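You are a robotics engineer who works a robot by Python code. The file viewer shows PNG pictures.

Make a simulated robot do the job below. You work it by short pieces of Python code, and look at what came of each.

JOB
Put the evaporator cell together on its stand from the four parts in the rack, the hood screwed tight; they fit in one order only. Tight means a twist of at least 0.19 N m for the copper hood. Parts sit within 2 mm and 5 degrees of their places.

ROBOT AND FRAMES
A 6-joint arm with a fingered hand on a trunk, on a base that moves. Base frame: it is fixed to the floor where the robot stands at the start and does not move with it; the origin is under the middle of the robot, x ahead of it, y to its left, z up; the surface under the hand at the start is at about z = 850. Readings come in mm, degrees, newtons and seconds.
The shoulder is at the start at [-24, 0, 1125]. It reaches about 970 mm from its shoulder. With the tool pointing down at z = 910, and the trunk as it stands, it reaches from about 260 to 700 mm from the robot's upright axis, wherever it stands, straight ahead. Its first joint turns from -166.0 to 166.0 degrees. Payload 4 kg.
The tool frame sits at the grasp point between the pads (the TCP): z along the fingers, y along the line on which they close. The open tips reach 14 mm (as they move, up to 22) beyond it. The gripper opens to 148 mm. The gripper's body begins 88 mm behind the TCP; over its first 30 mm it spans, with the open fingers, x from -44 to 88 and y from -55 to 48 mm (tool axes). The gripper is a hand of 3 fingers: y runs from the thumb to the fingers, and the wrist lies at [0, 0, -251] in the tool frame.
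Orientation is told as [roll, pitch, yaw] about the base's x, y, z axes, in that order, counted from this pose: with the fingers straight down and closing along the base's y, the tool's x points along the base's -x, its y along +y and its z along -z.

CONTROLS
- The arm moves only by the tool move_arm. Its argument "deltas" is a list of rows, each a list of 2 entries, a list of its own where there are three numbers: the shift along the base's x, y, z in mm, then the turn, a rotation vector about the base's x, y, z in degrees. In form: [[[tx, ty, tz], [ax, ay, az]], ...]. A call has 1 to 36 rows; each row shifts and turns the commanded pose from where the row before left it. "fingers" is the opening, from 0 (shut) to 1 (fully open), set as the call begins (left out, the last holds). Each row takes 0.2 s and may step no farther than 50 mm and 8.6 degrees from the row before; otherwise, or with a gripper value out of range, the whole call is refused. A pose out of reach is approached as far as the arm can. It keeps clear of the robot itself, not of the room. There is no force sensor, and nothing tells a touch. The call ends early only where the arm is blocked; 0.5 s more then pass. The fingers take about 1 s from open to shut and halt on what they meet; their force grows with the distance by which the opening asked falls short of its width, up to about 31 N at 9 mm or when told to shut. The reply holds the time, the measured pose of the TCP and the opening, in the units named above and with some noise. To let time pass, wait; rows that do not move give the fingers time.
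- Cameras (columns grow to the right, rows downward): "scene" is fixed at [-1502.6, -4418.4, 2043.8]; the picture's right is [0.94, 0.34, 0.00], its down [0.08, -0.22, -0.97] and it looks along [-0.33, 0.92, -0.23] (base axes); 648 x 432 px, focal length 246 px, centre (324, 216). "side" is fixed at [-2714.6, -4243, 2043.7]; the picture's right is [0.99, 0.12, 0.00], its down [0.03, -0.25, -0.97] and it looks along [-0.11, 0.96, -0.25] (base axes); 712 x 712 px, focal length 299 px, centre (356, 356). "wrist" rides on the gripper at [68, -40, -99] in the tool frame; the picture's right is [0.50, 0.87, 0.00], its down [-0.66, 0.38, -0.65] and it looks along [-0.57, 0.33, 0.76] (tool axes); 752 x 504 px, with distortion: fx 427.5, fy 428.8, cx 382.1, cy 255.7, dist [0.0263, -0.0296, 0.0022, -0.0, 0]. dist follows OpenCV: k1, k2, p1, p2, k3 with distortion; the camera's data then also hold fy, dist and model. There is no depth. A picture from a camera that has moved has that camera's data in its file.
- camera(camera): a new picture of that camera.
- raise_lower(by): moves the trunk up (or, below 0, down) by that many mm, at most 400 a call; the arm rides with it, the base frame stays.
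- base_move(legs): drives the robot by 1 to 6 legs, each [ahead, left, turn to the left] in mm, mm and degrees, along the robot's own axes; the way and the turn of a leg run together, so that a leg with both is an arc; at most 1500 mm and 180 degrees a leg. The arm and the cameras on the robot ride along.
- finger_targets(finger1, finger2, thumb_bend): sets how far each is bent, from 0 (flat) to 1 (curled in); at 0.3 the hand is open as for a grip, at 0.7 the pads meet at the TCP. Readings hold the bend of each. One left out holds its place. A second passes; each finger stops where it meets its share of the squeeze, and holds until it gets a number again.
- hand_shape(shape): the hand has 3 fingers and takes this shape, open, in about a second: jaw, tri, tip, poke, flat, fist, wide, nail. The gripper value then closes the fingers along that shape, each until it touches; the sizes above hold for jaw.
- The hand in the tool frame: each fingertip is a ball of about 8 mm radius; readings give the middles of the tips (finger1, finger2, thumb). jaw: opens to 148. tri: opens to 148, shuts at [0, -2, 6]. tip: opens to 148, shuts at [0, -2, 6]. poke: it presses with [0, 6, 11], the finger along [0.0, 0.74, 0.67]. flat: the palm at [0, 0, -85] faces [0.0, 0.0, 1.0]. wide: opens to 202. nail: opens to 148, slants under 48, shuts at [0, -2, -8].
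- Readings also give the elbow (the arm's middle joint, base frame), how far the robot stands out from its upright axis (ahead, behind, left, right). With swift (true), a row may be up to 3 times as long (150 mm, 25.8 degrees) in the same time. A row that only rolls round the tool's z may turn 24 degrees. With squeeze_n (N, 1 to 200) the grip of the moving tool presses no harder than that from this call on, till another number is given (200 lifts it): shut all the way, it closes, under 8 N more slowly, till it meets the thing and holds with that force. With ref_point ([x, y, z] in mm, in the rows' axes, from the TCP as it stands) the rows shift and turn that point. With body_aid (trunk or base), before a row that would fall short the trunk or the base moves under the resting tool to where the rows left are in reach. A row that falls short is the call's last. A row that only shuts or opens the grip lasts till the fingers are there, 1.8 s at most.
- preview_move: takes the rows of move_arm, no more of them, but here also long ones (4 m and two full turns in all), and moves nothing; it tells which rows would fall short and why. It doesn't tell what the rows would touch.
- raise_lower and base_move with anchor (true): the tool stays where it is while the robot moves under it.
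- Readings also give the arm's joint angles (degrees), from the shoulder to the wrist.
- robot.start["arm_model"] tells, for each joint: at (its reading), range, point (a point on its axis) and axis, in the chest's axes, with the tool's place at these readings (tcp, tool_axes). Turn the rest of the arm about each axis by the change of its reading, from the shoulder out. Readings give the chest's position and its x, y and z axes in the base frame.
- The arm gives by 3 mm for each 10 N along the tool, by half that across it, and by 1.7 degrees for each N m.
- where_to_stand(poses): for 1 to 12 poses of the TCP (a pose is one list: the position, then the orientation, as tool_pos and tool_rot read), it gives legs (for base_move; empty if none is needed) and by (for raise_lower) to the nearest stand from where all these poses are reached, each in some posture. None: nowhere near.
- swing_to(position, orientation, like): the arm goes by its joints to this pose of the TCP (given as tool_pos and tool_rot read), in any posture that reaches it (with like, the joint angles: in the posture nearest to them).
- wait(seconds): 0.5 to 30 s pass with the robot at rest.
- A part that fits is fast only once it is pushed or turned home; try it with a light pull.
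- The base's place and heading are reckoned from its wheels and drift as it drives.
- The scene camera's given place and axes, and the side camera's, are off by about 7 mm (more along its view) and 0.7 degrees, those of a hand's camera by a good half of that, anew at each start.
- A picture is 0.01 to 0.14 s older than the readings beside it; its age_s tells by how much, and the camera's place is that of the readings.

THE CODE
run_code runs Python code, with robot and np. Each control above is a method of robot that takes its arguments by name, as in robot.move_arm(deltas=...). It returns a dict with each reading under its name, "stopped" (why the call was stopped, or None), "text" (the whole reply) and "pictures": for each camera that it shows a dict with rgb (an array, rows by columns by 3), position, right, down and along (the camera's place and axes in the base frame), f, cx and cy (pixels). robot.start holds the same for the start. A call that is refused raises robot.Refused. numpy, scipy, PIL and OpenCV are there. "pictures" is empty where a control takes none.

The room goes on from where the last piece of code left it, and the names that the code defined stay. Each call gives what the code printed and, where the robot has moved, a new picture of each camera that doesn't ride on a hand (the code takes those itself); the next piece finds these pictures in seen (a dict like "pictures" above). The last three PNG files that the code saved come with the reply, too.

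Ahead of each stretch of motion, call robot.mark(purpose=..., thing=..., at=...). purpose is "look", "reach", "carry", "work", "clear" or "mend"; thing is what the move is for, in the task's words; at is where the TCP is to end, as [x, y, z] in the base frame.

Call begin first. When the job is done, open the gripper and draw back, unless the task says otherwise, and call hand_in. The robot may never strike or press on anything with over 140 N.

Request:
begin()

```text
The code runs in /workdir/runs/start0.
time: 0.0
tool_pos: [410.9, 13.0, 1208.5]
tool_rot: [0.0, 0.0, -0.1]
grip_width: 147.8
shape: jaw
bend: [0.3, 0.3, 0.3]
fingertips: [[70.6, 40.3, 6.2], [-70.7, 40.9, 6.6], [0.1, -81.9, 5.5]]
joint angles: [-1.9, 0.4, 0.0, 93.5, -0.3, 78.4, -88.1]
elbow: [64.9, 0.2, 1492.1]
trunk travel left (down, up): [-275.0, 42.0]
robot x, y, heading: [4.5, 1.5, -0.1]
stands out: [494.0, 278.0, 360.0, 260.0]
chest position: [-54.1, 0.7, 1129.1]
chest axes: [[0.9912, 0.0, -0.1322], [0.0, 1.0, 0.0], [0.1322, 0.0, 0.9912]]
at 0 s; pictures: scene, side
```

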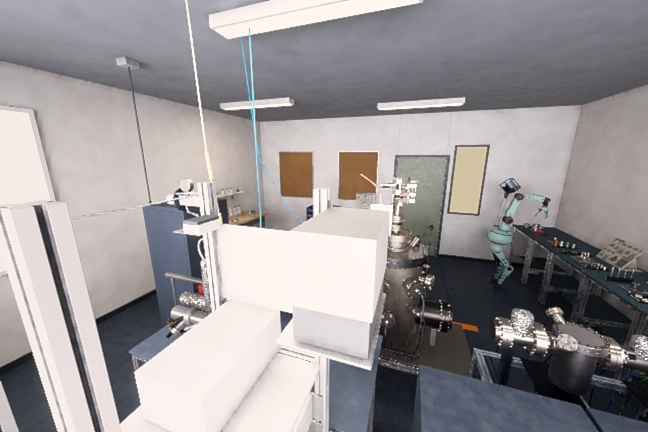

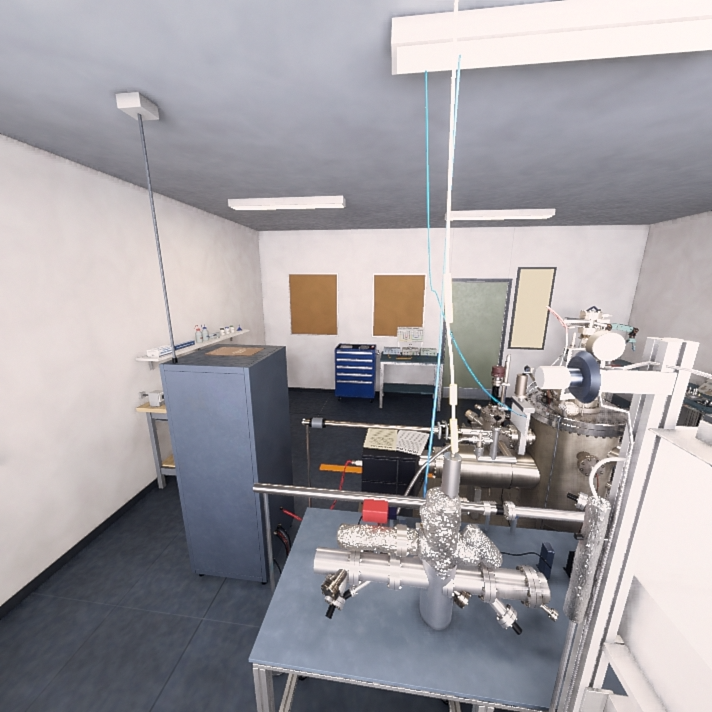

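```python
from PIL import Image
import cv2, json
print({k:(v if k not in('pictures','text') else None) for k,v in robot.start.items()})
r=robot.camera(camera='wrist')
p=r['pictures']['wrist']
print({k:v for k,v in p.items() if k!='rgb'})
Image.fromarray(p['rgb']).resize((1504,1008),Image.LANCZOS).save('w0.png')
s=robot.start['pictures']['scene']['rgb']
Image.fromarray(s[150:330,470:648]).resize((178*6,180*6),Image.LANCZOS).save('s0.png')
```

```text
{'stopped': None, 'text': None, 'time': 0.0, 'tool_pos': [410.9, 13.0, 1208.5], 'tool_rot': [0.0, 0.0, -0.1], 'grip_width': 147.8, 'shape': 'jaw', 'bend': [0.3, 0.3, 0.3], 'fingertips': [[70.6, 40.3, 6.2], [-70.7, 40.9, 6.6], [0.1, -81.9, 5.5]], 'joint angles': [-1.9, 0.4, 0.0, 93.5, -0.3, 78.4, -88.1], 'elbow': [64.9, 0.2, 1492.1], 'trunk travel left (down, up)': [-275.0, 42.0], 'robot x, y, heading': [4.5, 1.5, -0.1], 'stands out': [494.0, 278.0, 360.0, 260.0], 'chest position': [-54.1, 0.7, 1129.1], 'chest axes': [[0.9912, 0.0, -0.1322], [0.0, 1.0, 0.0], [0.1322, 0.0, 0.9912]], 'pictures': None, 'arm_model': {'at': [-1.87, 0.39, 0.0, 93.54, -0.26, 78.45, -88.09], 'range': [[-164.0, 164.0], [-84.0, 118.0], [0.0, 0.0], [2.0, 147.0], [-164.0, 164.0], [-115.0, 115.0], [-172.0, 172.0]], 'point': [[30.0, 0.0, -167.5], [30.0, 0.0, 0.0], [30.8, 0.0, 112.3], [70.6, 1.3, 374.1], [183.5, 5.0, 404.5], [417.8, 12.7, 388.4], [427.1, 12.7, 319.0]], 'axis': [[0.0, 0.0, -1.0], [-0.0327, 0.9995, 0.0], [0.0, 0.0, 0.0], [-0.0327, 0.9995, 0.0], [0.9971, 0.0326, -0.0686], [-0.033, 0.9994, -0.0045], [0.1327, 0.0, -0.9912]], 'slides': [False, False, False, False, False, False, False], 'tcp': [451.0, 12.7, 139.9], 'tool_axes': [[-0.9912, 0.0001, -0.1327], [0.0001, 1.0, 0.0], [0.1327, 0.0, -0.9912]]}}
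{'position': array([ 343.9,  -26.9, 1306.1]), 'right': array([-4.982e-01,  8.671e-01,  1.000e-04]), 'down': array([0.6558, 0.3767, 0.6542]), 'along': array([ 0.5672,  0.326 , -0.7563]), 'f': 427.5, 'cx': 382.1, 'cy': 255.7, 'fy': 428.8, 'dist': array([ 0.0263, -0.0296,  0.0022, -0.    ,  0.    ]), 'model': 'radial', 'age_s': 0.02}
at 0 s; pictures: w0.png, s0.png
```

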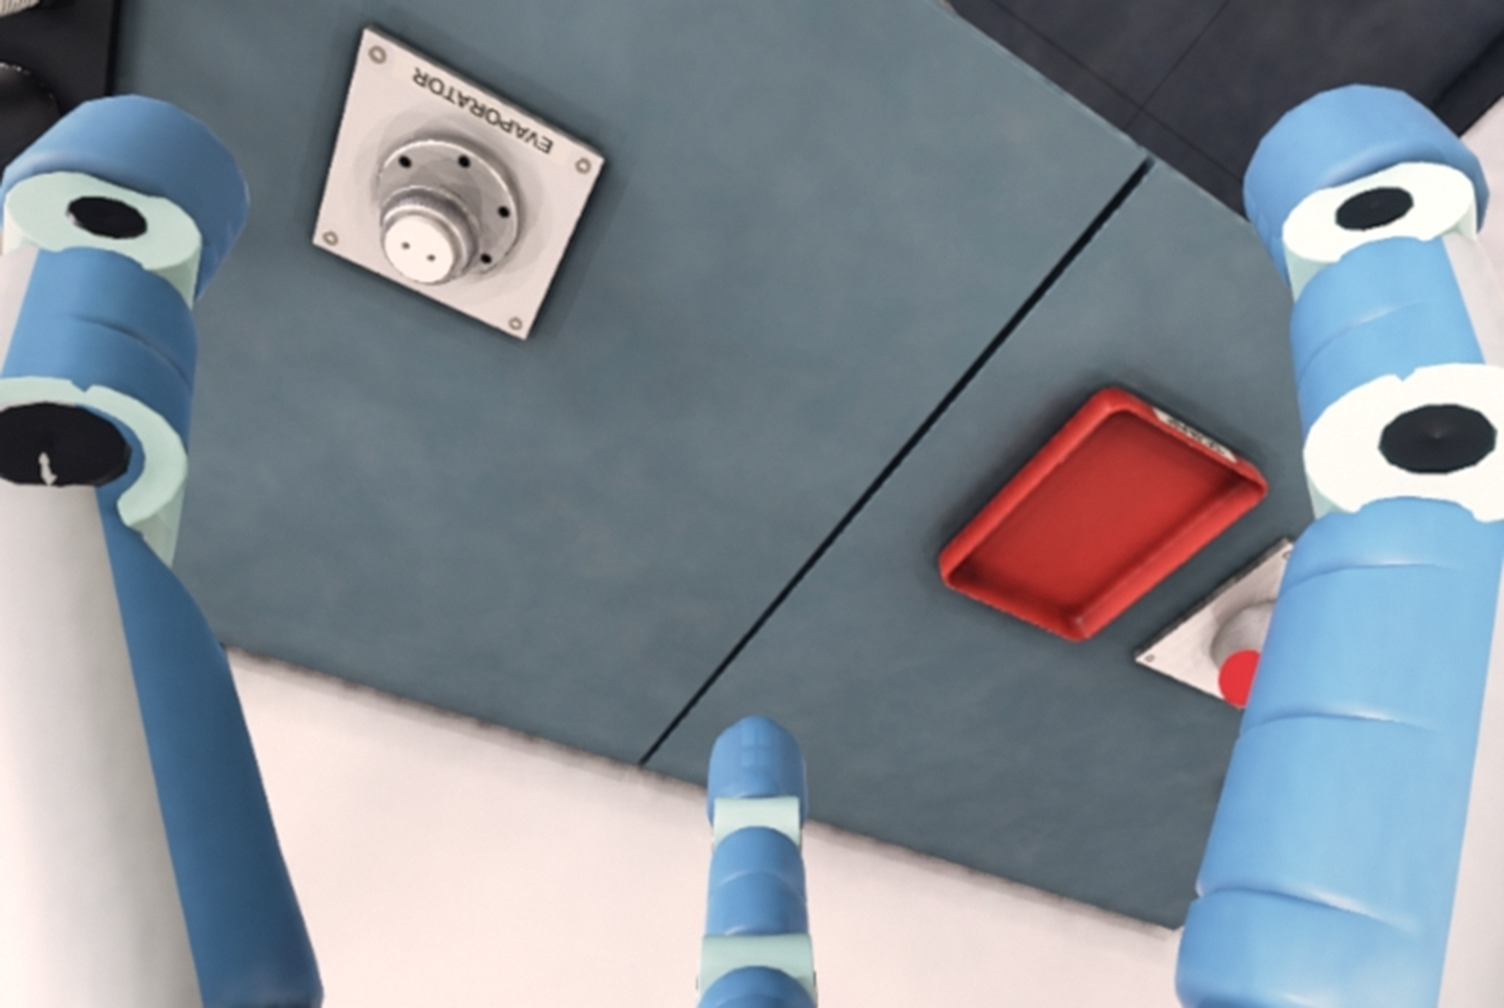

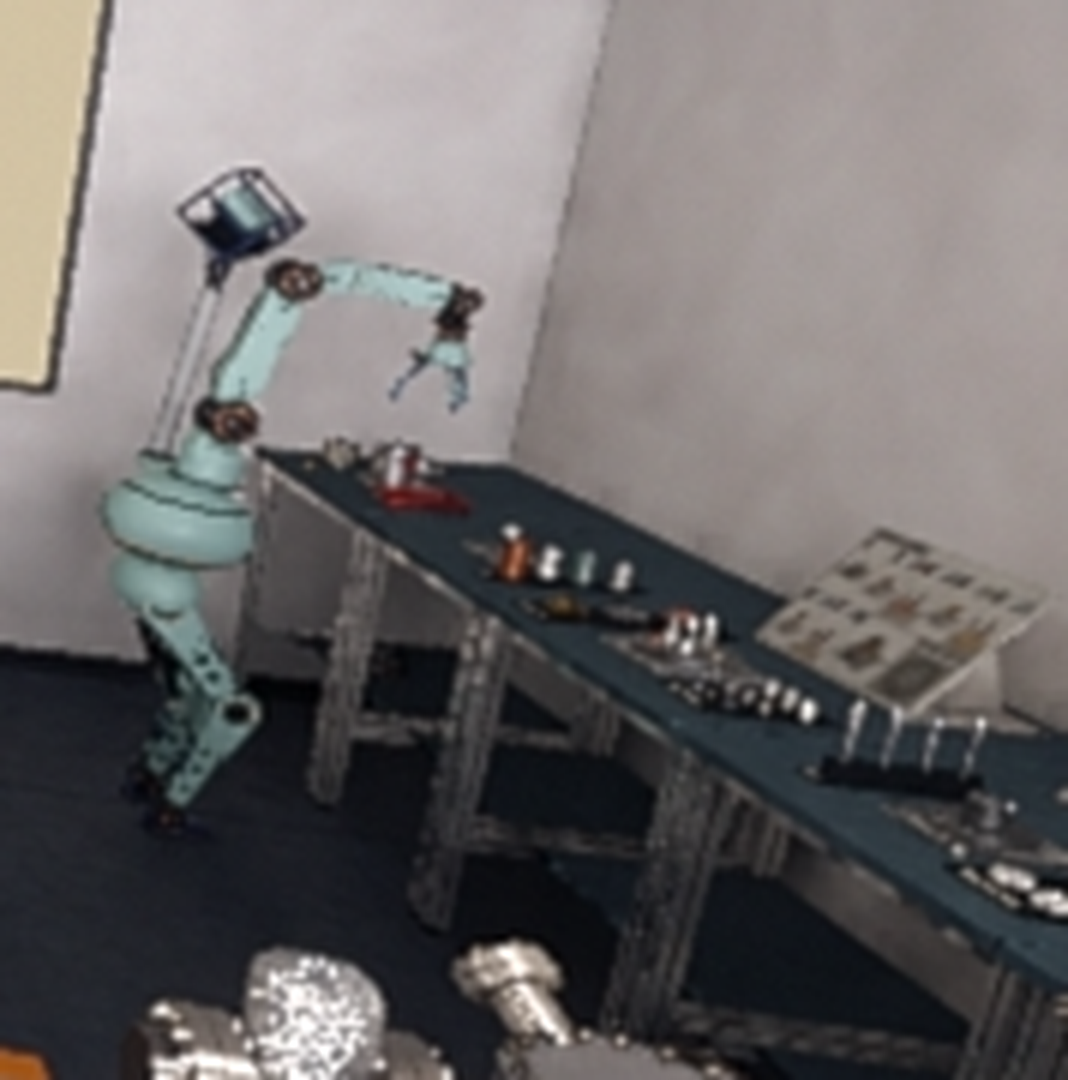

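```python
from scipy.spatial.transform import Rotation as Rot
def ray(p,u,v):
    if 'dist' in p and p.get('dist') is not None:
        K=np.array([[p['f'],0,p['cx']],[0,p['fy'],p['cy']],[0,0,1]])
        x,y=cv2.undistortPoints(np.array([[[u,v]]],float),K,np.array(p['dist'],float))[0,0]
    else:
        x=(u-p['cx'])/p['f'];y=(v-p['cy'])/p['f']
    d=np.array(p['right'])*x+np.array(p['down'])*y+np.array(p['along'])
    return np.array(p['position'],float),d/np.linalg.norm(d)
def onz(p,u,v,z):
    o,d=ray(p,u,v); return o+d*(z-o[2])/d[2]
def proj(p,P):
    P=np.atleast_2d(np.array(P,float))-np.array(p['position'])
    c=np.stack([P@p['right'],P@p['down'],P@p['along']],1)
    if p.get('dist') is not None:
        K=np.array([[p['f'],0,p['cx']],[0,p['fy'],p['cy']],[0,0,1]])
        return cv2.projectPoints(c,np.zeros(3),np.zeros(3),K,np.array(p['dist'],float))[0][:,0]
    return np.stack([c[:,0]/c[:,2]*p['f']+p['cx'],c[:,1]/c[:,2]*p['f']+p['cy']],1)
W0=p
for n,(u,v) in dict(c1=(365,28),c2=(604,158),c3=(526,339),c4=(313,242),top=(418,250),rack=(108,90),rack2=(113,0),edge1=(950,5),edge2=(1150,158),wall=(640,765)).items():
    print(n,onz(p,u/2-.25,v/2-.25,855).round(1))
S=robot.start['pictures']['scene']
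for n,(u,v) in dict(hood=(515,580),a=(550,582),b=(585,587),c=(622,592),tray=(425,505),stand=(480,550)).items():
    print(n,onz(S,470+u/6-.5,150+v/6-.5,850).round(0))
print(proj(S,[[410,13,1208],[450,-200,850]]))
Image.fromarray(s[215:275,520:600]).resize((80*14,60*14),Image.BICUBIC).save('s0.png')
Image.fromarray(p['rgb'][0:190,130:330]).resize((200*6,190*6),Image.BICUBIC).save('w0.png')
```

```text
c1 [ 516.2 -143.3  855. ]
c2 [515.5 -23.3 855. ]
c3 [635.4 -22.6 855. ]
c4 [ 636.2 -143.4  855. ]
top [612.2 -92.6 855. ]
rack [ 605.5 -247.   855. ]
rack2 [ 561.3 -248.3  855. ]
edge1 [372.6  88.  855. ]
edge2 [376.2 219.4 855. ]
wall [1009.4  221.5  855. ]
hood [ 438. -294.  850.]
a [ 507. -283.  850.]
b [ 564. -297.  850.]
c [ 625. -309.  850.]
tray [514. 349. 850.]
stand [468. -59. 850.]
[[547.30128872 216.18107472]
 [552.94239028 244.10111661]]
at 0 s; pictures: s0.png, w0.png
```

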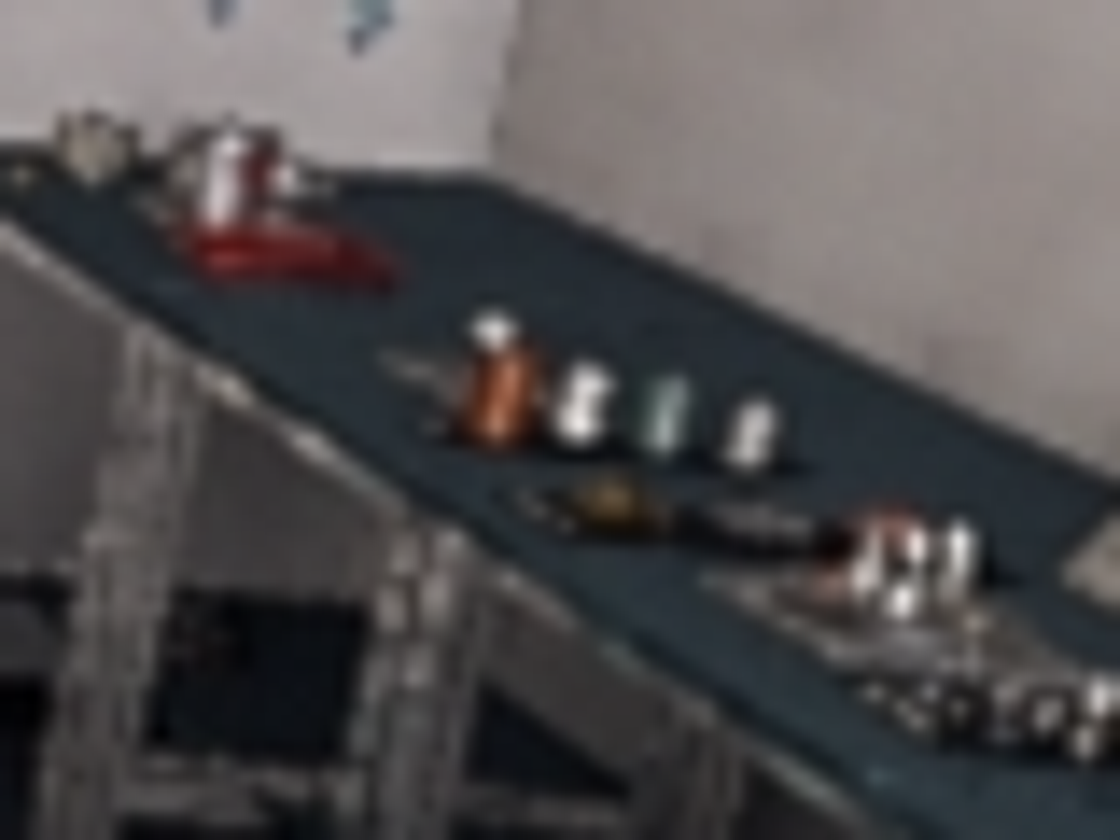

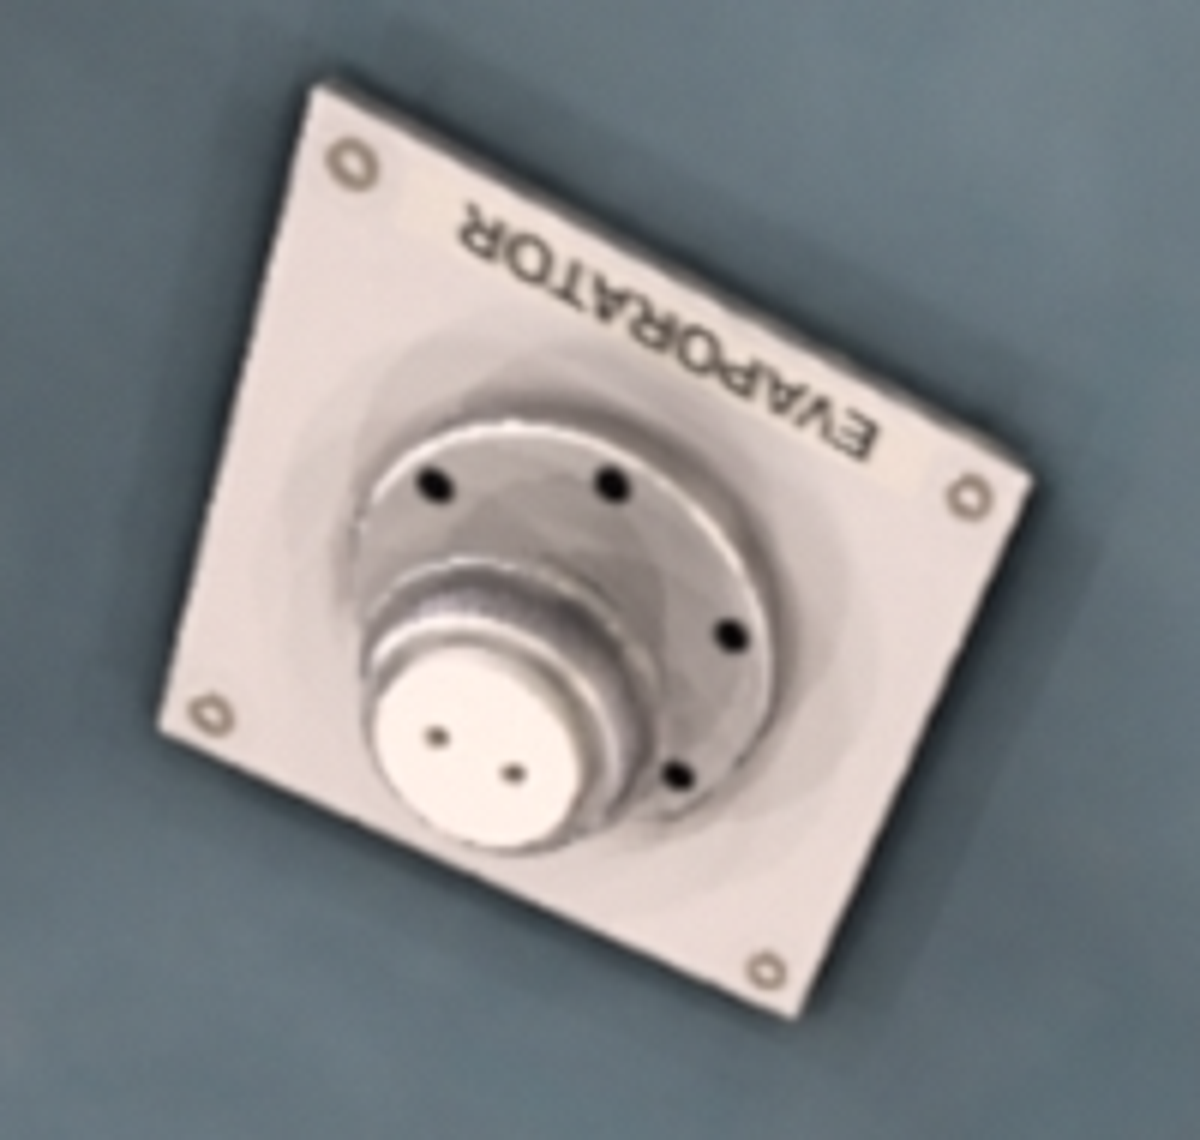

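```python
R0=np.diag([-1.,1,-1])
def Rtool(rpy): return Rot.from_euler('xyz',rpy,degrees=True).as_matrix()@R0
CMD=dict(p=np.array([410.9,13.0,1208.5]),R=Rot.from_euler('xyz',[0,0,-0.1],degrees=True))
LOG=[];PICS={}
def show(r):
    print('t',r['time'],'pos',r['tool_pos'],'rot',r['tool_rot'],'w',r['grip_width'],'stop',r['stopped'],'| cmd',CMD['p'].round(1),CMD['R'].as_euler('xyz',degrees=True).round(1))
    print('   tips',r['fingertips'],'q',r['joint angles'],'base',r['robot x, y, heading'])
def rows_to(wps,step=40,astep=8,ease=True):
    # wps: list of (pos, rpy or None); one eased run through the way points
    P=[CMD['p'].copy()];Q=[CMD['R']]
    for p_,e in wps:
        P.append(np.array(p_,float));Q.append(Q[-1] if e is None else Rot.from_euler('xyz',e,degrees=True))
    L=[max(np.linalg.norm(P[i+1]-P[i])/step,np.degrees((Q[i+1]*Q[i].inv()).magnitude())/astep,1e-6) for i in range(len(P)-1)]
    C=np.r_[0,np.cumsum(L)]
    n=int(np.ceil(C[-1]))
    if ease and n>=2:
        w=np.ones(n+1);w[0]=w[-1]=.5
    else: w=np.ones(max(n,1))
    s=np.r_[0,np.cumsum(w)]/w.sum()*C[-1]
    pp=[];qq=[]
    for t in s:
        i=min(np.searchsorted(C,t,side='right')-1,len(L)-1);f=(t-C[i])/L[i]
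        pp.append(P[i]+f*(P[i+1]-P[i]));qq.append(Rot.from_rotvec(f*(Q[i+1]*Q[i].inv()).as_rotvec())*Q[i])
    rows=[[(pp[i+1]-pp[i]).round(3).tolist(),np.degrees((qq[i+1]*qq[i].inv()).as_rotvec()).round(3).tolist()] for i in range(len(s)-1)]
    return rows,P[-1],Q[-1]
def go(wps,step=40,astep=8,ease=True,**k):
    rows,p_,q_=rows_to(wps,step,astep,ease)
    r=robot.move_arm(deltas=rows,**k)
    CMD['p']=p_;CMD['R']=q_;LOG.append(r);show(r);return r
def snap(name,scale=2):
    r=robot.camera(camera='wrist');p=r['pictures']['wrist'];p['r']={k:v for k,v in r.items() if k!='pictures'};PICS[name]=p
    Image.fromarray(p['rgb']).resize((752*scale,504*scale),Image.LANCZOS).save(name+'.png');return p
def crop(p,u0,v0,u1,v1,k,name):
    Image.fromarray(p['rgb'][v0:v1,u0:u1]).resize(((u1-u0)*k,(v1-v0)*k),Image.BICUBIC).save(name+'.png')
PICS['w0']=W0
robot.mark(purpose='look',thing='four parts in the rack',at=[430,-320,1060])
r=go([([430,-320,1060],[0,0,0])])
print(r['text'])
p=snap('w1')
```

```text
t 2.8 pos [429.2, -320.3, 1060.4] rot [0.1, 0.0, -0.1] w 147.8 stop None | cmd [ 430. -320. 1060.] [0. 0. 0.]
   tips [[70.6, 40.3, 6.2], [-70.7, 40.9, 6.6], [0.1, -81.9, 5.5]] q [37.0, 25.3, 0.0, 84.0, 5.1, 64.7, -128.9] base [4.5, 1.5, -0.1]
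time: 2.8
tool_pos: [429.2, -320.3, 1060.4]
tool_rot: [0.1, 0.0, -0.1]
grip_width: 147.8
shape: jaw
bend: [0.3, 0.3, 0.3]
fingertips: [[70.6, 40.3, 6.2], [-70.7, 40.9, 6.6], [0.1, -81.9, 5.5]]
joint angles: [37.0, 25.3, 0.0, 84.0, 5.1, 64.7, -128.9]
elbow: [171.1, -116.6, 1426.3]
joints allow a turn about the tool's z of: [300.0, -40.0]
trunk travel left (down, up): [-275.0, 42.0]
robot x, y, heading: [4.5, 1.5, -0.1]
stands out: [513.0, 278.0, 360.0, 411.0]
chest position: [-54.1, 0.9, 1129.1]
chest axes: [[0.9912, 0.0, -0.1321], [0.0, 1.0, -0.0001], [0.1321, 0.0001, 0.9912]]
at 3 s; pictures: scene, side, w1.png
```

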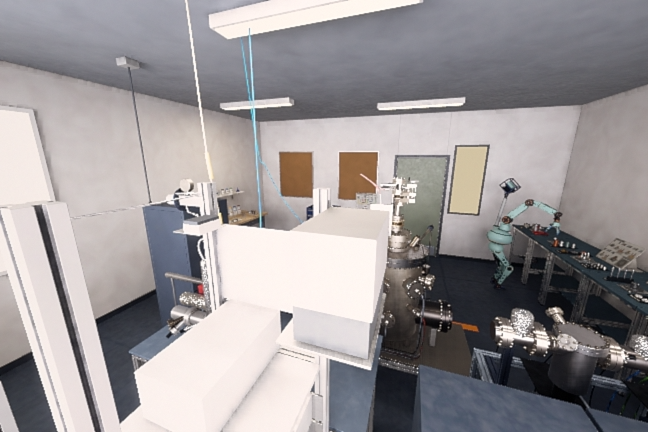

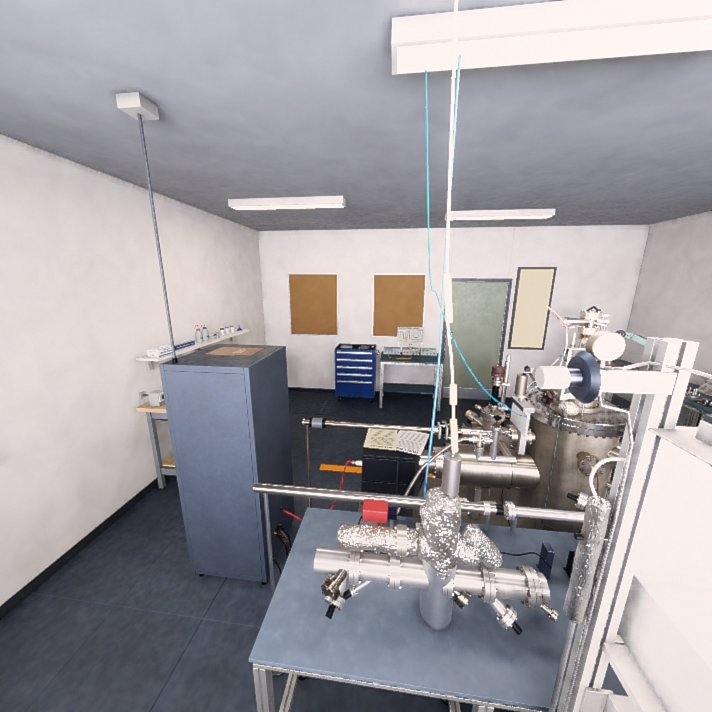

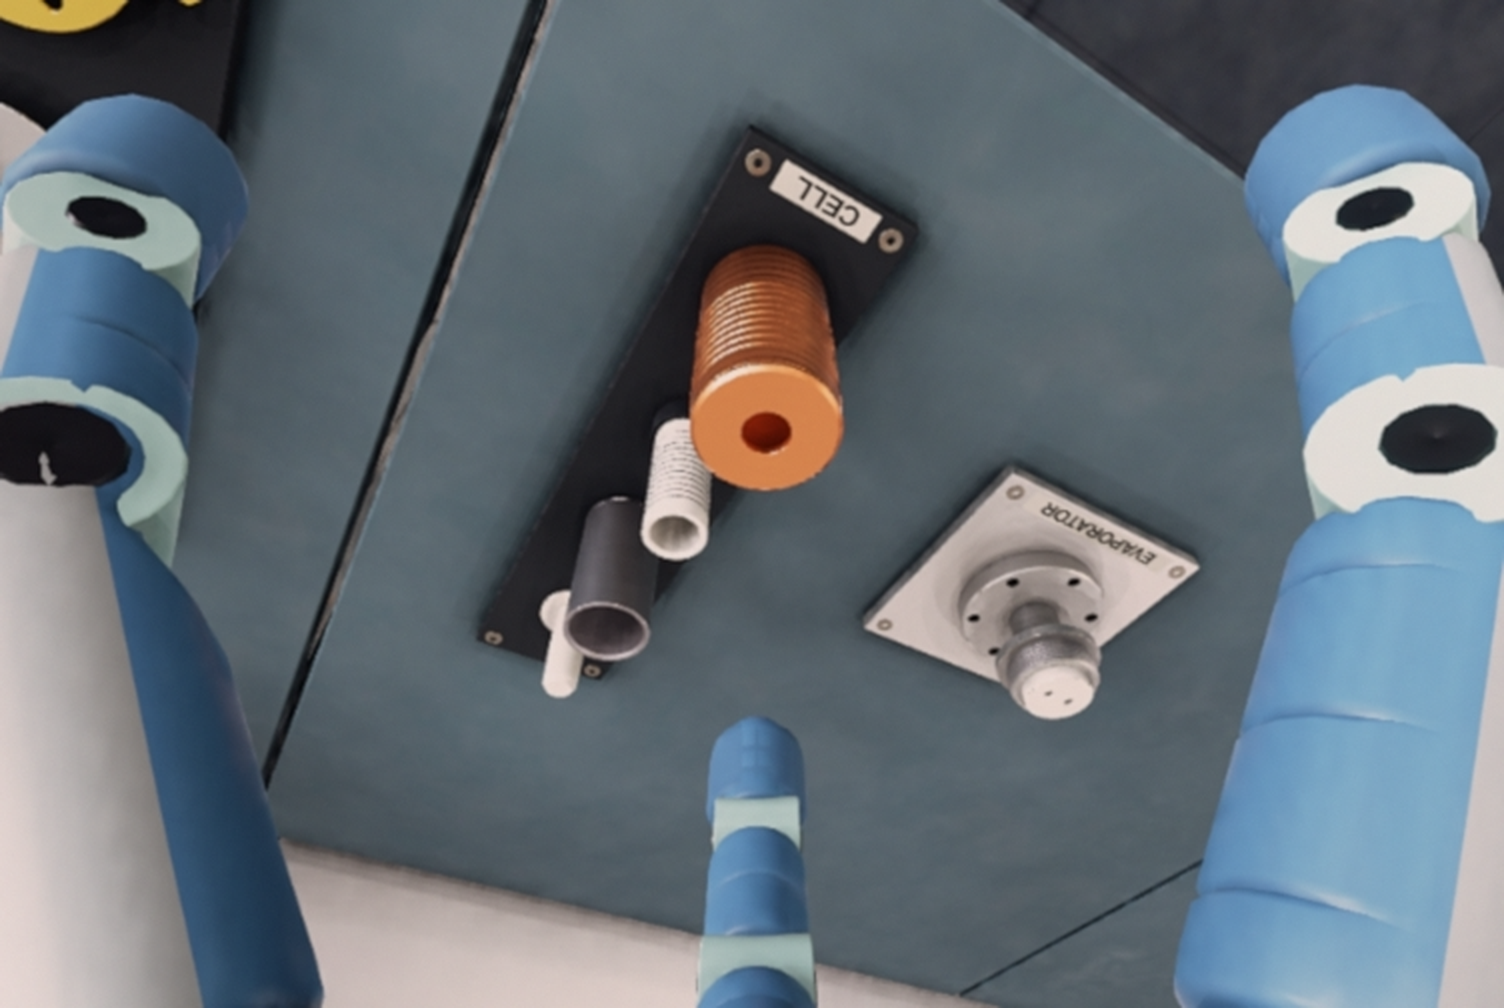

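```python
W1=PICS['w1']
def stack(name,n=6):
    ps=[robot.camera(camera='wrist') for i in range(n)]
    p=dict(ps[-1]['pictures']['wrist'])
    p['rgb']=np.mean([q['pictures']['wrist']['rgb'].astype(float) for q in ps],0).round().astype(np.uint8)
    for k in('position','right','down','along'): p[k]=np.mean([q['pictures']['wrist'][k] for q in ps],0)
    p['tp']=np.mean([q['tool_pos'] for q in ps],0);p['tr']=np.mean([q['tool_rot'] for q in ps],0)
    p['r']={k:v for k,v in ps[-1].items() if k!='pictures'}
    print('pos sd',np.std([q['tool_pos'] for q in ps],0).round(2),'rot sd',np.std([q['tool_rot'] for q in ps],0).round(2),'mean',p['tp'].round(2),p['tr'].round(2),'t',ps[-1]['time'])
    PICS[name]=p;return p
W1=stack('w1')
crop(W1,230,180,380,360,7,'a')
crop(W1,420,220,610,370,7,'b')
crop(W1,320,50,470,260,6,'c')
```

```text
Traceback (most recent call last):
  File "code4", line 12, in <module>
    W1=stack('w1')
  File "code4", line 8, in stack
    p['tp']=np.mean([q['tool_pos'] for q in ps],0);p['tr']=np.mean([q['tool_rot'] for q in ps],0)
                     ~^^^^^^^^^^^^
KeyError: 'tool_pos'
at 3 s; pictures: none, as the robot has not moved
```

```python
print(PICS['w1']['r'])
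def stack(name,n=6):
    ps=[robot.camera(camera='wrist') for i in range(n)]
    p=dict(ps[-1]['pictures']['wrist'])
    p['rgb']=np.mean([q['pictures']['wrist']['rgb'].astype(float) for q in ps],0).round().astype(np.uint8)
    print('pos sd',np.std([q['pictures']['wrist']['position'] for q in ps],0).round(2),'dir sd',np.std([q['pictures']['wrist']['along'] for q in ps],0).round(5))
    for k in('position','right','down','along'): p[k]=np.mean([q['pictures']['wrist'][k] for q in ps],0)
    p['r']=LOG[-1]
    print(p['position'],ps[-1]['text'])
    PICS[name]=p;return p
W1=stack('w1')
crop(W1,230,180,380,360,7,'a')
crop(W1,420,220,610,370,7,'b')
crop(W1,320,50,470,260,6,'c')
```

```text
{'stopped': None, 'text': 'taken', 'taken': ''}
pos sd [0. 0. 0.] dir sd [0. 0. 0.]
[ 362.1 -361.  1157.9] taken
at 3 s; pictures: a.png, b.png, c.png
```

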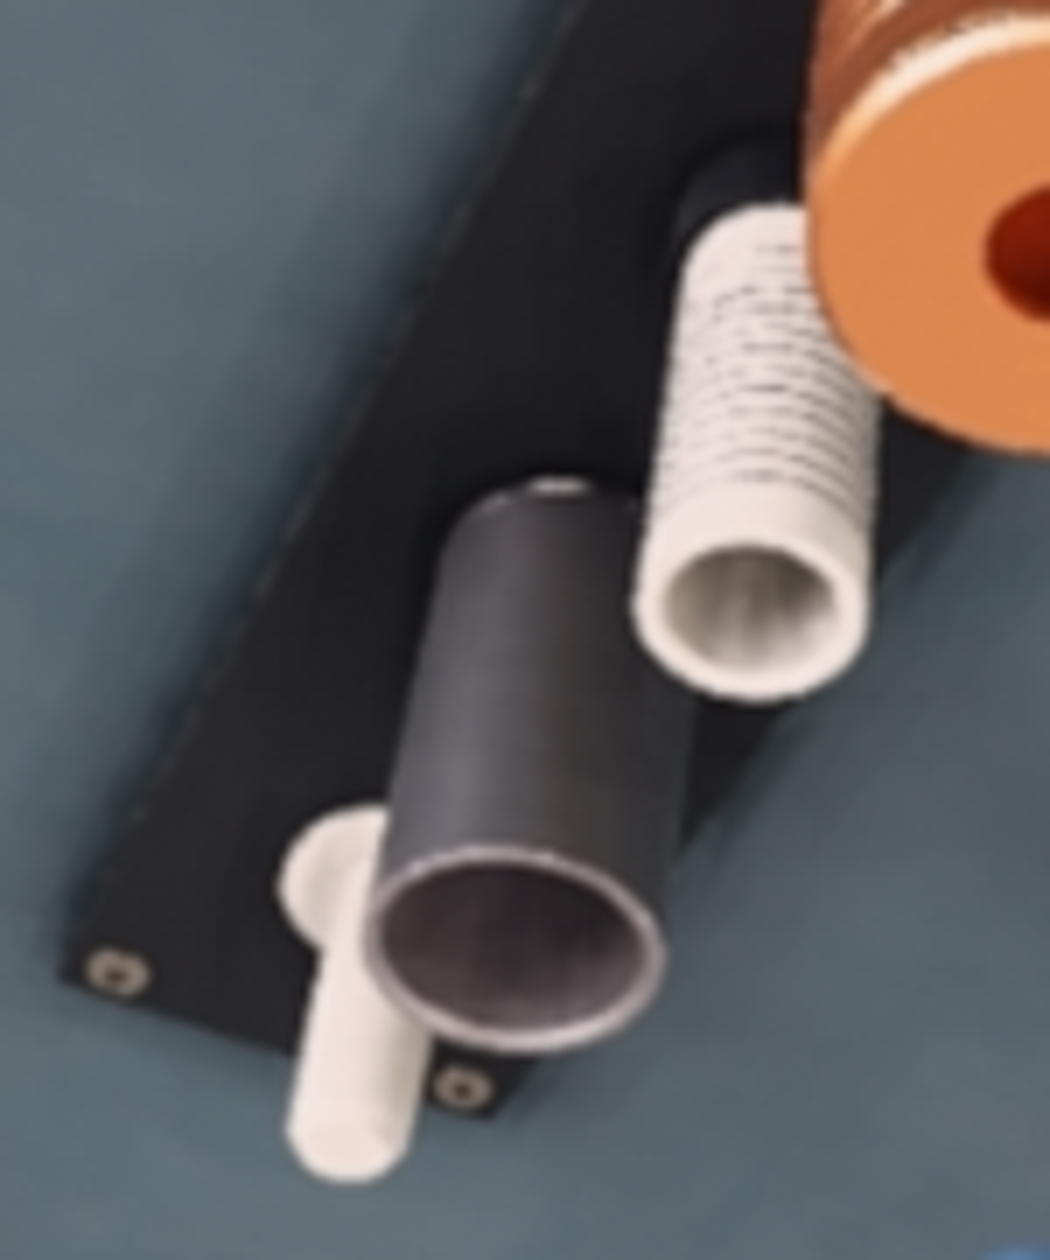

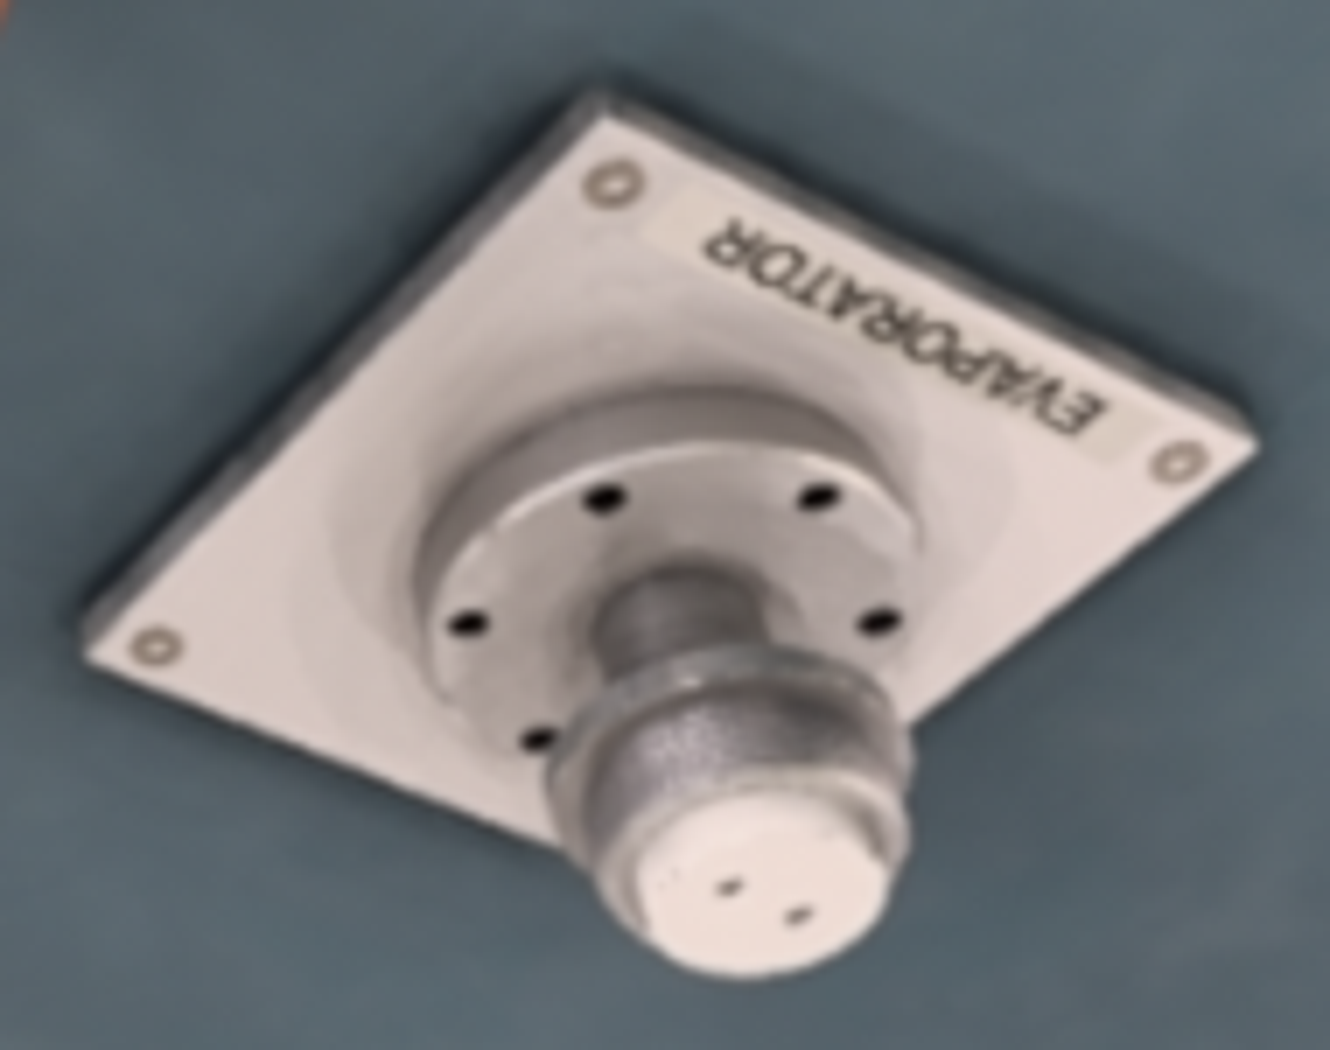

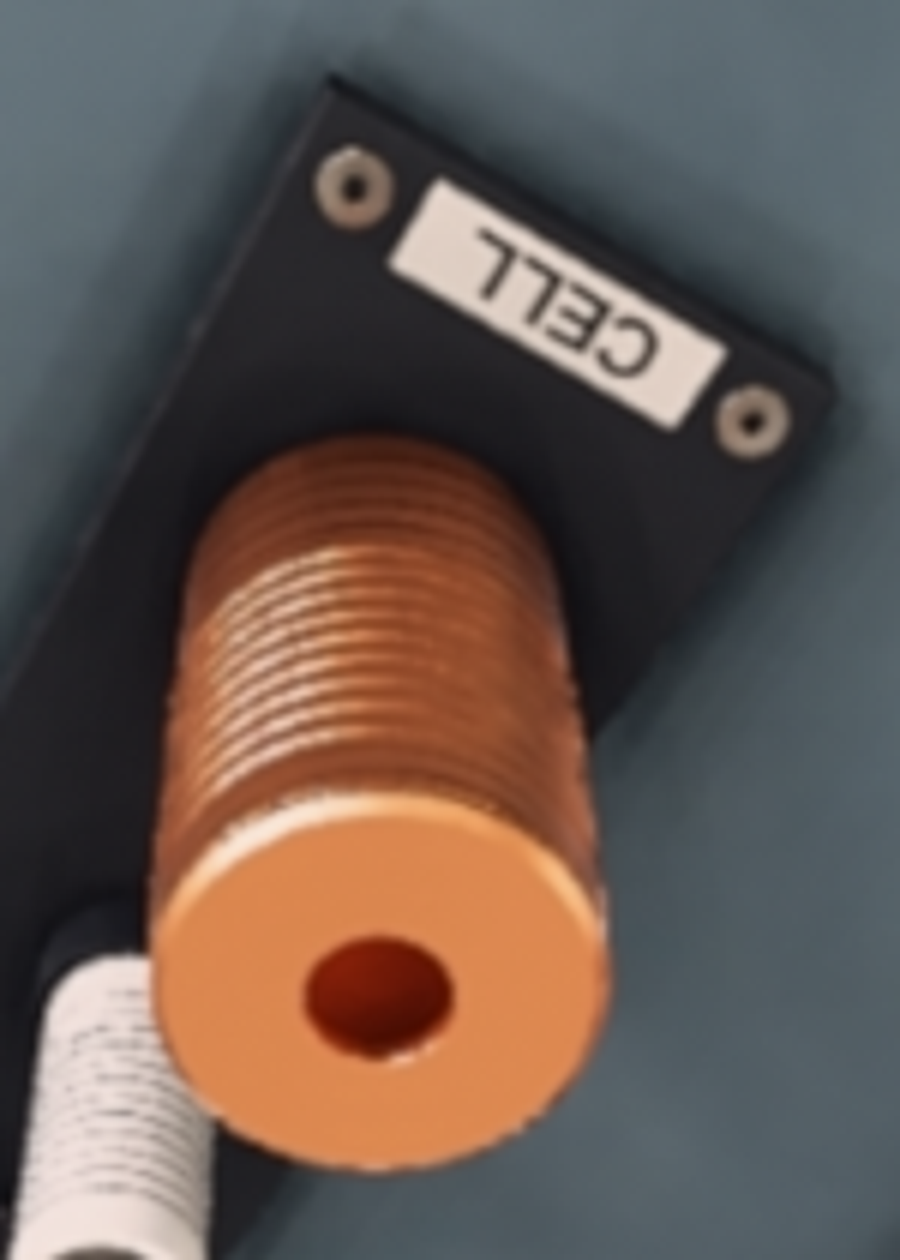

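```python
def cp(u0,v0,k): return lambda x,y:(u0+(x+.5)/k-.5,v0+(y+.5)/k-.5)
def tri(obs):
    A=np.zeros((3,3));b=np.zeros(3);rs=[]
    for p_,(u,v) in obs:
        o,d=ray(p_,u,v);M=np.eye(3)-np.outer(d,d);A+=M;b+=M@o;rs.append((o,M))
    X=np.linalg.solve(A,b);return X,[round(float(np.linalg.norm(M@(X-o))),2) for o,M in rs]
f0=cp(130,0,6);f1=cp(420,220,7);fa=cp(230,180,7);fc=cp(320,50,6)
OBS={
's1':{'w0':f0(352,163),'w1':f1(613,184)},
's2':{'w0':f0(969,497),'w1':f1(1179,462)},
's4':{'w0':f0(211,716),'w1':f1(157,647)},
's3':{'w0':f0(766,971)},
'h1':{'w0':f0(435,485),'w1':f1(603,498)},
'h2':{'w0':f0(612,484),'w1':f1(818,496)},
'h3':{'w0':f0(731,635),'w1':f1(879,621)},
'p1':{'w0':f0(437,737),'w1':f1(730,887)},
'p2':{'w0':f0(513,773),'w1':f1(798,915)},
}
for n,o in OBS.items():
    if len(o)>1:
        X,e=tri([(PICS[k],v) for k,v in o.items()]);print(n,X.round(1),e)
for n,uv in dict(r1=fc(354,187),r2=fc(753,421),r3=fa(117,973),r4=fa(462,1087)).items(): print(n,onz(W1,*uv,856).round(1))
for n,uv in dict(hood=fc(380,997),heat=fa(750,607),sh=fa(514,948),cr=fa(349,1140)).items():
    o,d=ray(W1,*uv)
    print(n,[(o+d*(y-o[1])/d[1]).round(1) for y in(-283,-285,-287)])
```

```text
s1 [ 523.1 -135.5  855. ] [1.45, 1.45]
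s2 [522.8 -31.2 854.2] [1.77, 1.77]
s4 [ 627.  -135.1  855.8] [1.67, 1.67]
h1 [ 560.3 -108.6  867.6] [1.43, 1.43]
h2 [545.4 -83.2 867.5] [1.6, 1.6]
h3 [560.  -57.9 867.5] [1.65, 1.65]
p1 [574.5 -89.  916.6] [1.57, 1.57]
p2 [574.6 -77.1 916.4] [1.55, 1.55]
r1 [ 452.  -311.5  856. ]
r2 [ 451.7 -255.5  856. ]
r3 [ 737.7 -310.5  856. ]
r4 [ 736.9 -254.4  856. ]
hood [array([ 495.4, -283. ,  942.4]), array([ 492. , -285. ,  947.9]), array([ 488.5, -287. ,  953.4])]
heat [array([ 563.2, -283. ,  924.1]), array([ 558.1, -285. ,  930.1]), array([ 552.9, -287. ,  936.1])]
sh [array([ 625.9, -283. ,  923.8]), array([ 619.1, -285. ,  929.8]), array([ 612.4, -287. ,  935.8])]
cr [array([ 684. , -283. ,  912.7]), array([ 675.8, -285. ,  919. ]), array([ 667.5, -287. ,  925.3])]
at 3 s; pictures: none, as the robot has not moved
```

```python
def prev(wps):
    P=CMD['p'].copy();Q=CMD['R'];rows=[]
    for p_,e in wps:
        q=Q if e is None else (e if isinstance(e,Rot) else Rot.from_euler('xyz',e,degrees=True))
        rows.append([(np.array(p_,float)-P).tolist(),np.degrees((q*Q.inv()).as_rotvec()).tolist()]);P=np.array(p_,float);Q=q
    r=robot.preview_move(deltas=rows);print(r['text']);return r
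prev([([563,-283,1000],[0,0,0]),([563,-283,910],None),([626,-283,1000],None),([626,-283,910],None),([626,-283,1060],None),([575,-83,1060],None)])
def side(az,pitch,flip):
    # tool z toward azimuth az, pitch deg below the horizontal; tool x up (flip 0) or down
    a,b=np.radians(az),np.radians(pitch)
    z=np.array([np.cos(a)*np.cos(b),np.sin(a)*np.cos(b),-np.sin(b)])
    x=np.array([np.cos(a)*np.sin(b),np.sin(a)*np.sin(b),np.cos(b)])*(-1 if flip else 1)
    return Rot.from_matrix(np.stack([x,np.cross(z,x),z],1)@R0.T)
def eul(q): return q.as_euler('xyz',degrees=True)
for az in(30,45,-50):
    print(az,robot.where_to_stand(poses=[[690,-283,885]+eul(side(az,15,0)).tolist(),[575,-83,1010]+eul(side(0,-15,1)).tolist(),[626,-283,910,0,0,0]])['text'])
```

```text
would fall short: row 5 (row 5: the arm is stretched; short by 37.0 mm and 0.0 degrees; another posture of the arm reaches the last pose; with body_aid the robot looks for a place from which the rows are in reach)
fingertips at the last pose, as now bent (base frame): [[504.0, -42.0, 1054.0], [646.0, -42.0, 1054.0], [576.0, -165.0, 1054.0]]
30 legs: [[75.0, -225.0, 0.0]]
by: 0.0
45 legs: [[75.0, -225.0, 0.0]]
by: 0.0
-50 legs: [[75.0, -225.0, 0.0]]
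by: 0.0
at 3 s; pictures: scene, side
```

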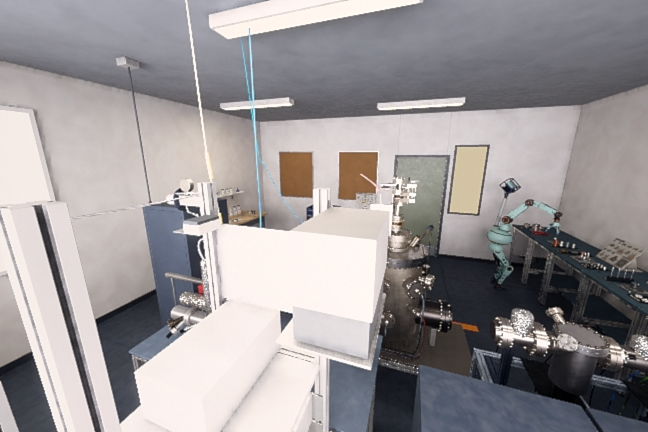

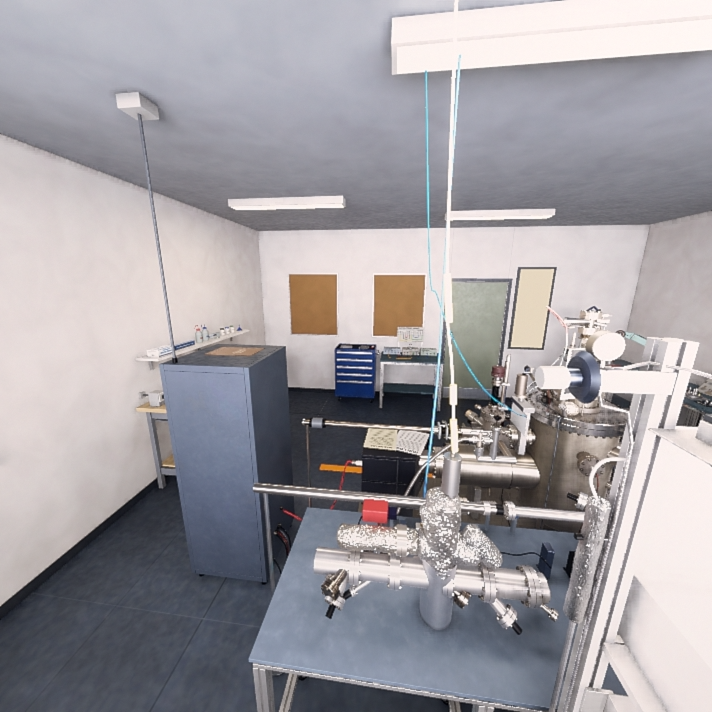

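```python
from scipy.optimize import least_squares
AM=robot.start['arm_model'];IDX=[0,1,3,4,5,6]
def fk(q,chest_p,chest_R):
    Rm=np.eye(3);t=np.zeros(3);pts=[]
    for i in range(7):
        pts.append(Rm@np.array(AM['point'][i])+t)
        if i==2: continue
        a=np.array(AM['axis'][i]);a=a/np.linalg.norm(a);c=np.array(AM['point'][i])
        Ri=Rot.from_rotvec(a*np.radians(q[i]-AM['at'][i])).as_matrix()
        t=Rm@(c-Ri@c)+t;Rm=Rm@Ri
    P=Rm@np.array(AM['tcp'])+t;T=Rm@np.array(AM['tool_axes']).T
    return chest_R@P+chest_p,chest_R@T,[chest_R@x+chest_p for x in pts]
CP=np.array(r['chest position']) if 'chest position' in r else np.array(LOG[-1]['chest position'])
CR=np.array(LOG[-1]['chest axes']).T
print(CR)
for CRx in (CR,CR.T):
    P,T,_=fk(LOG[-1]['joint angles'],CP,CRx);print(P,T.round(3))
```

```text
[[ 9.912e-01  0.000e+00  1.321e-01]
 [ 0.000e+00  1.000e+00  1.000e-04]
 [-1.321e-01 -1.000e-04  9.912e-01]]
[ 430.06433853 -319.77539532 1059.9764279 ] [[-1.     0.001  0.001]
 [ 0.001  1.     0.001]
 [-0.001  0.001 -1.   ]]
[ 431.27682947 -319.77447746 1189.12575971] [[-0.965  0.001  0.263]
 [ 0.001  1.     0.001]
 [-0.263  0.001 -0.965]]
at 3 s; pictures: none, as the robot has not moved
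```

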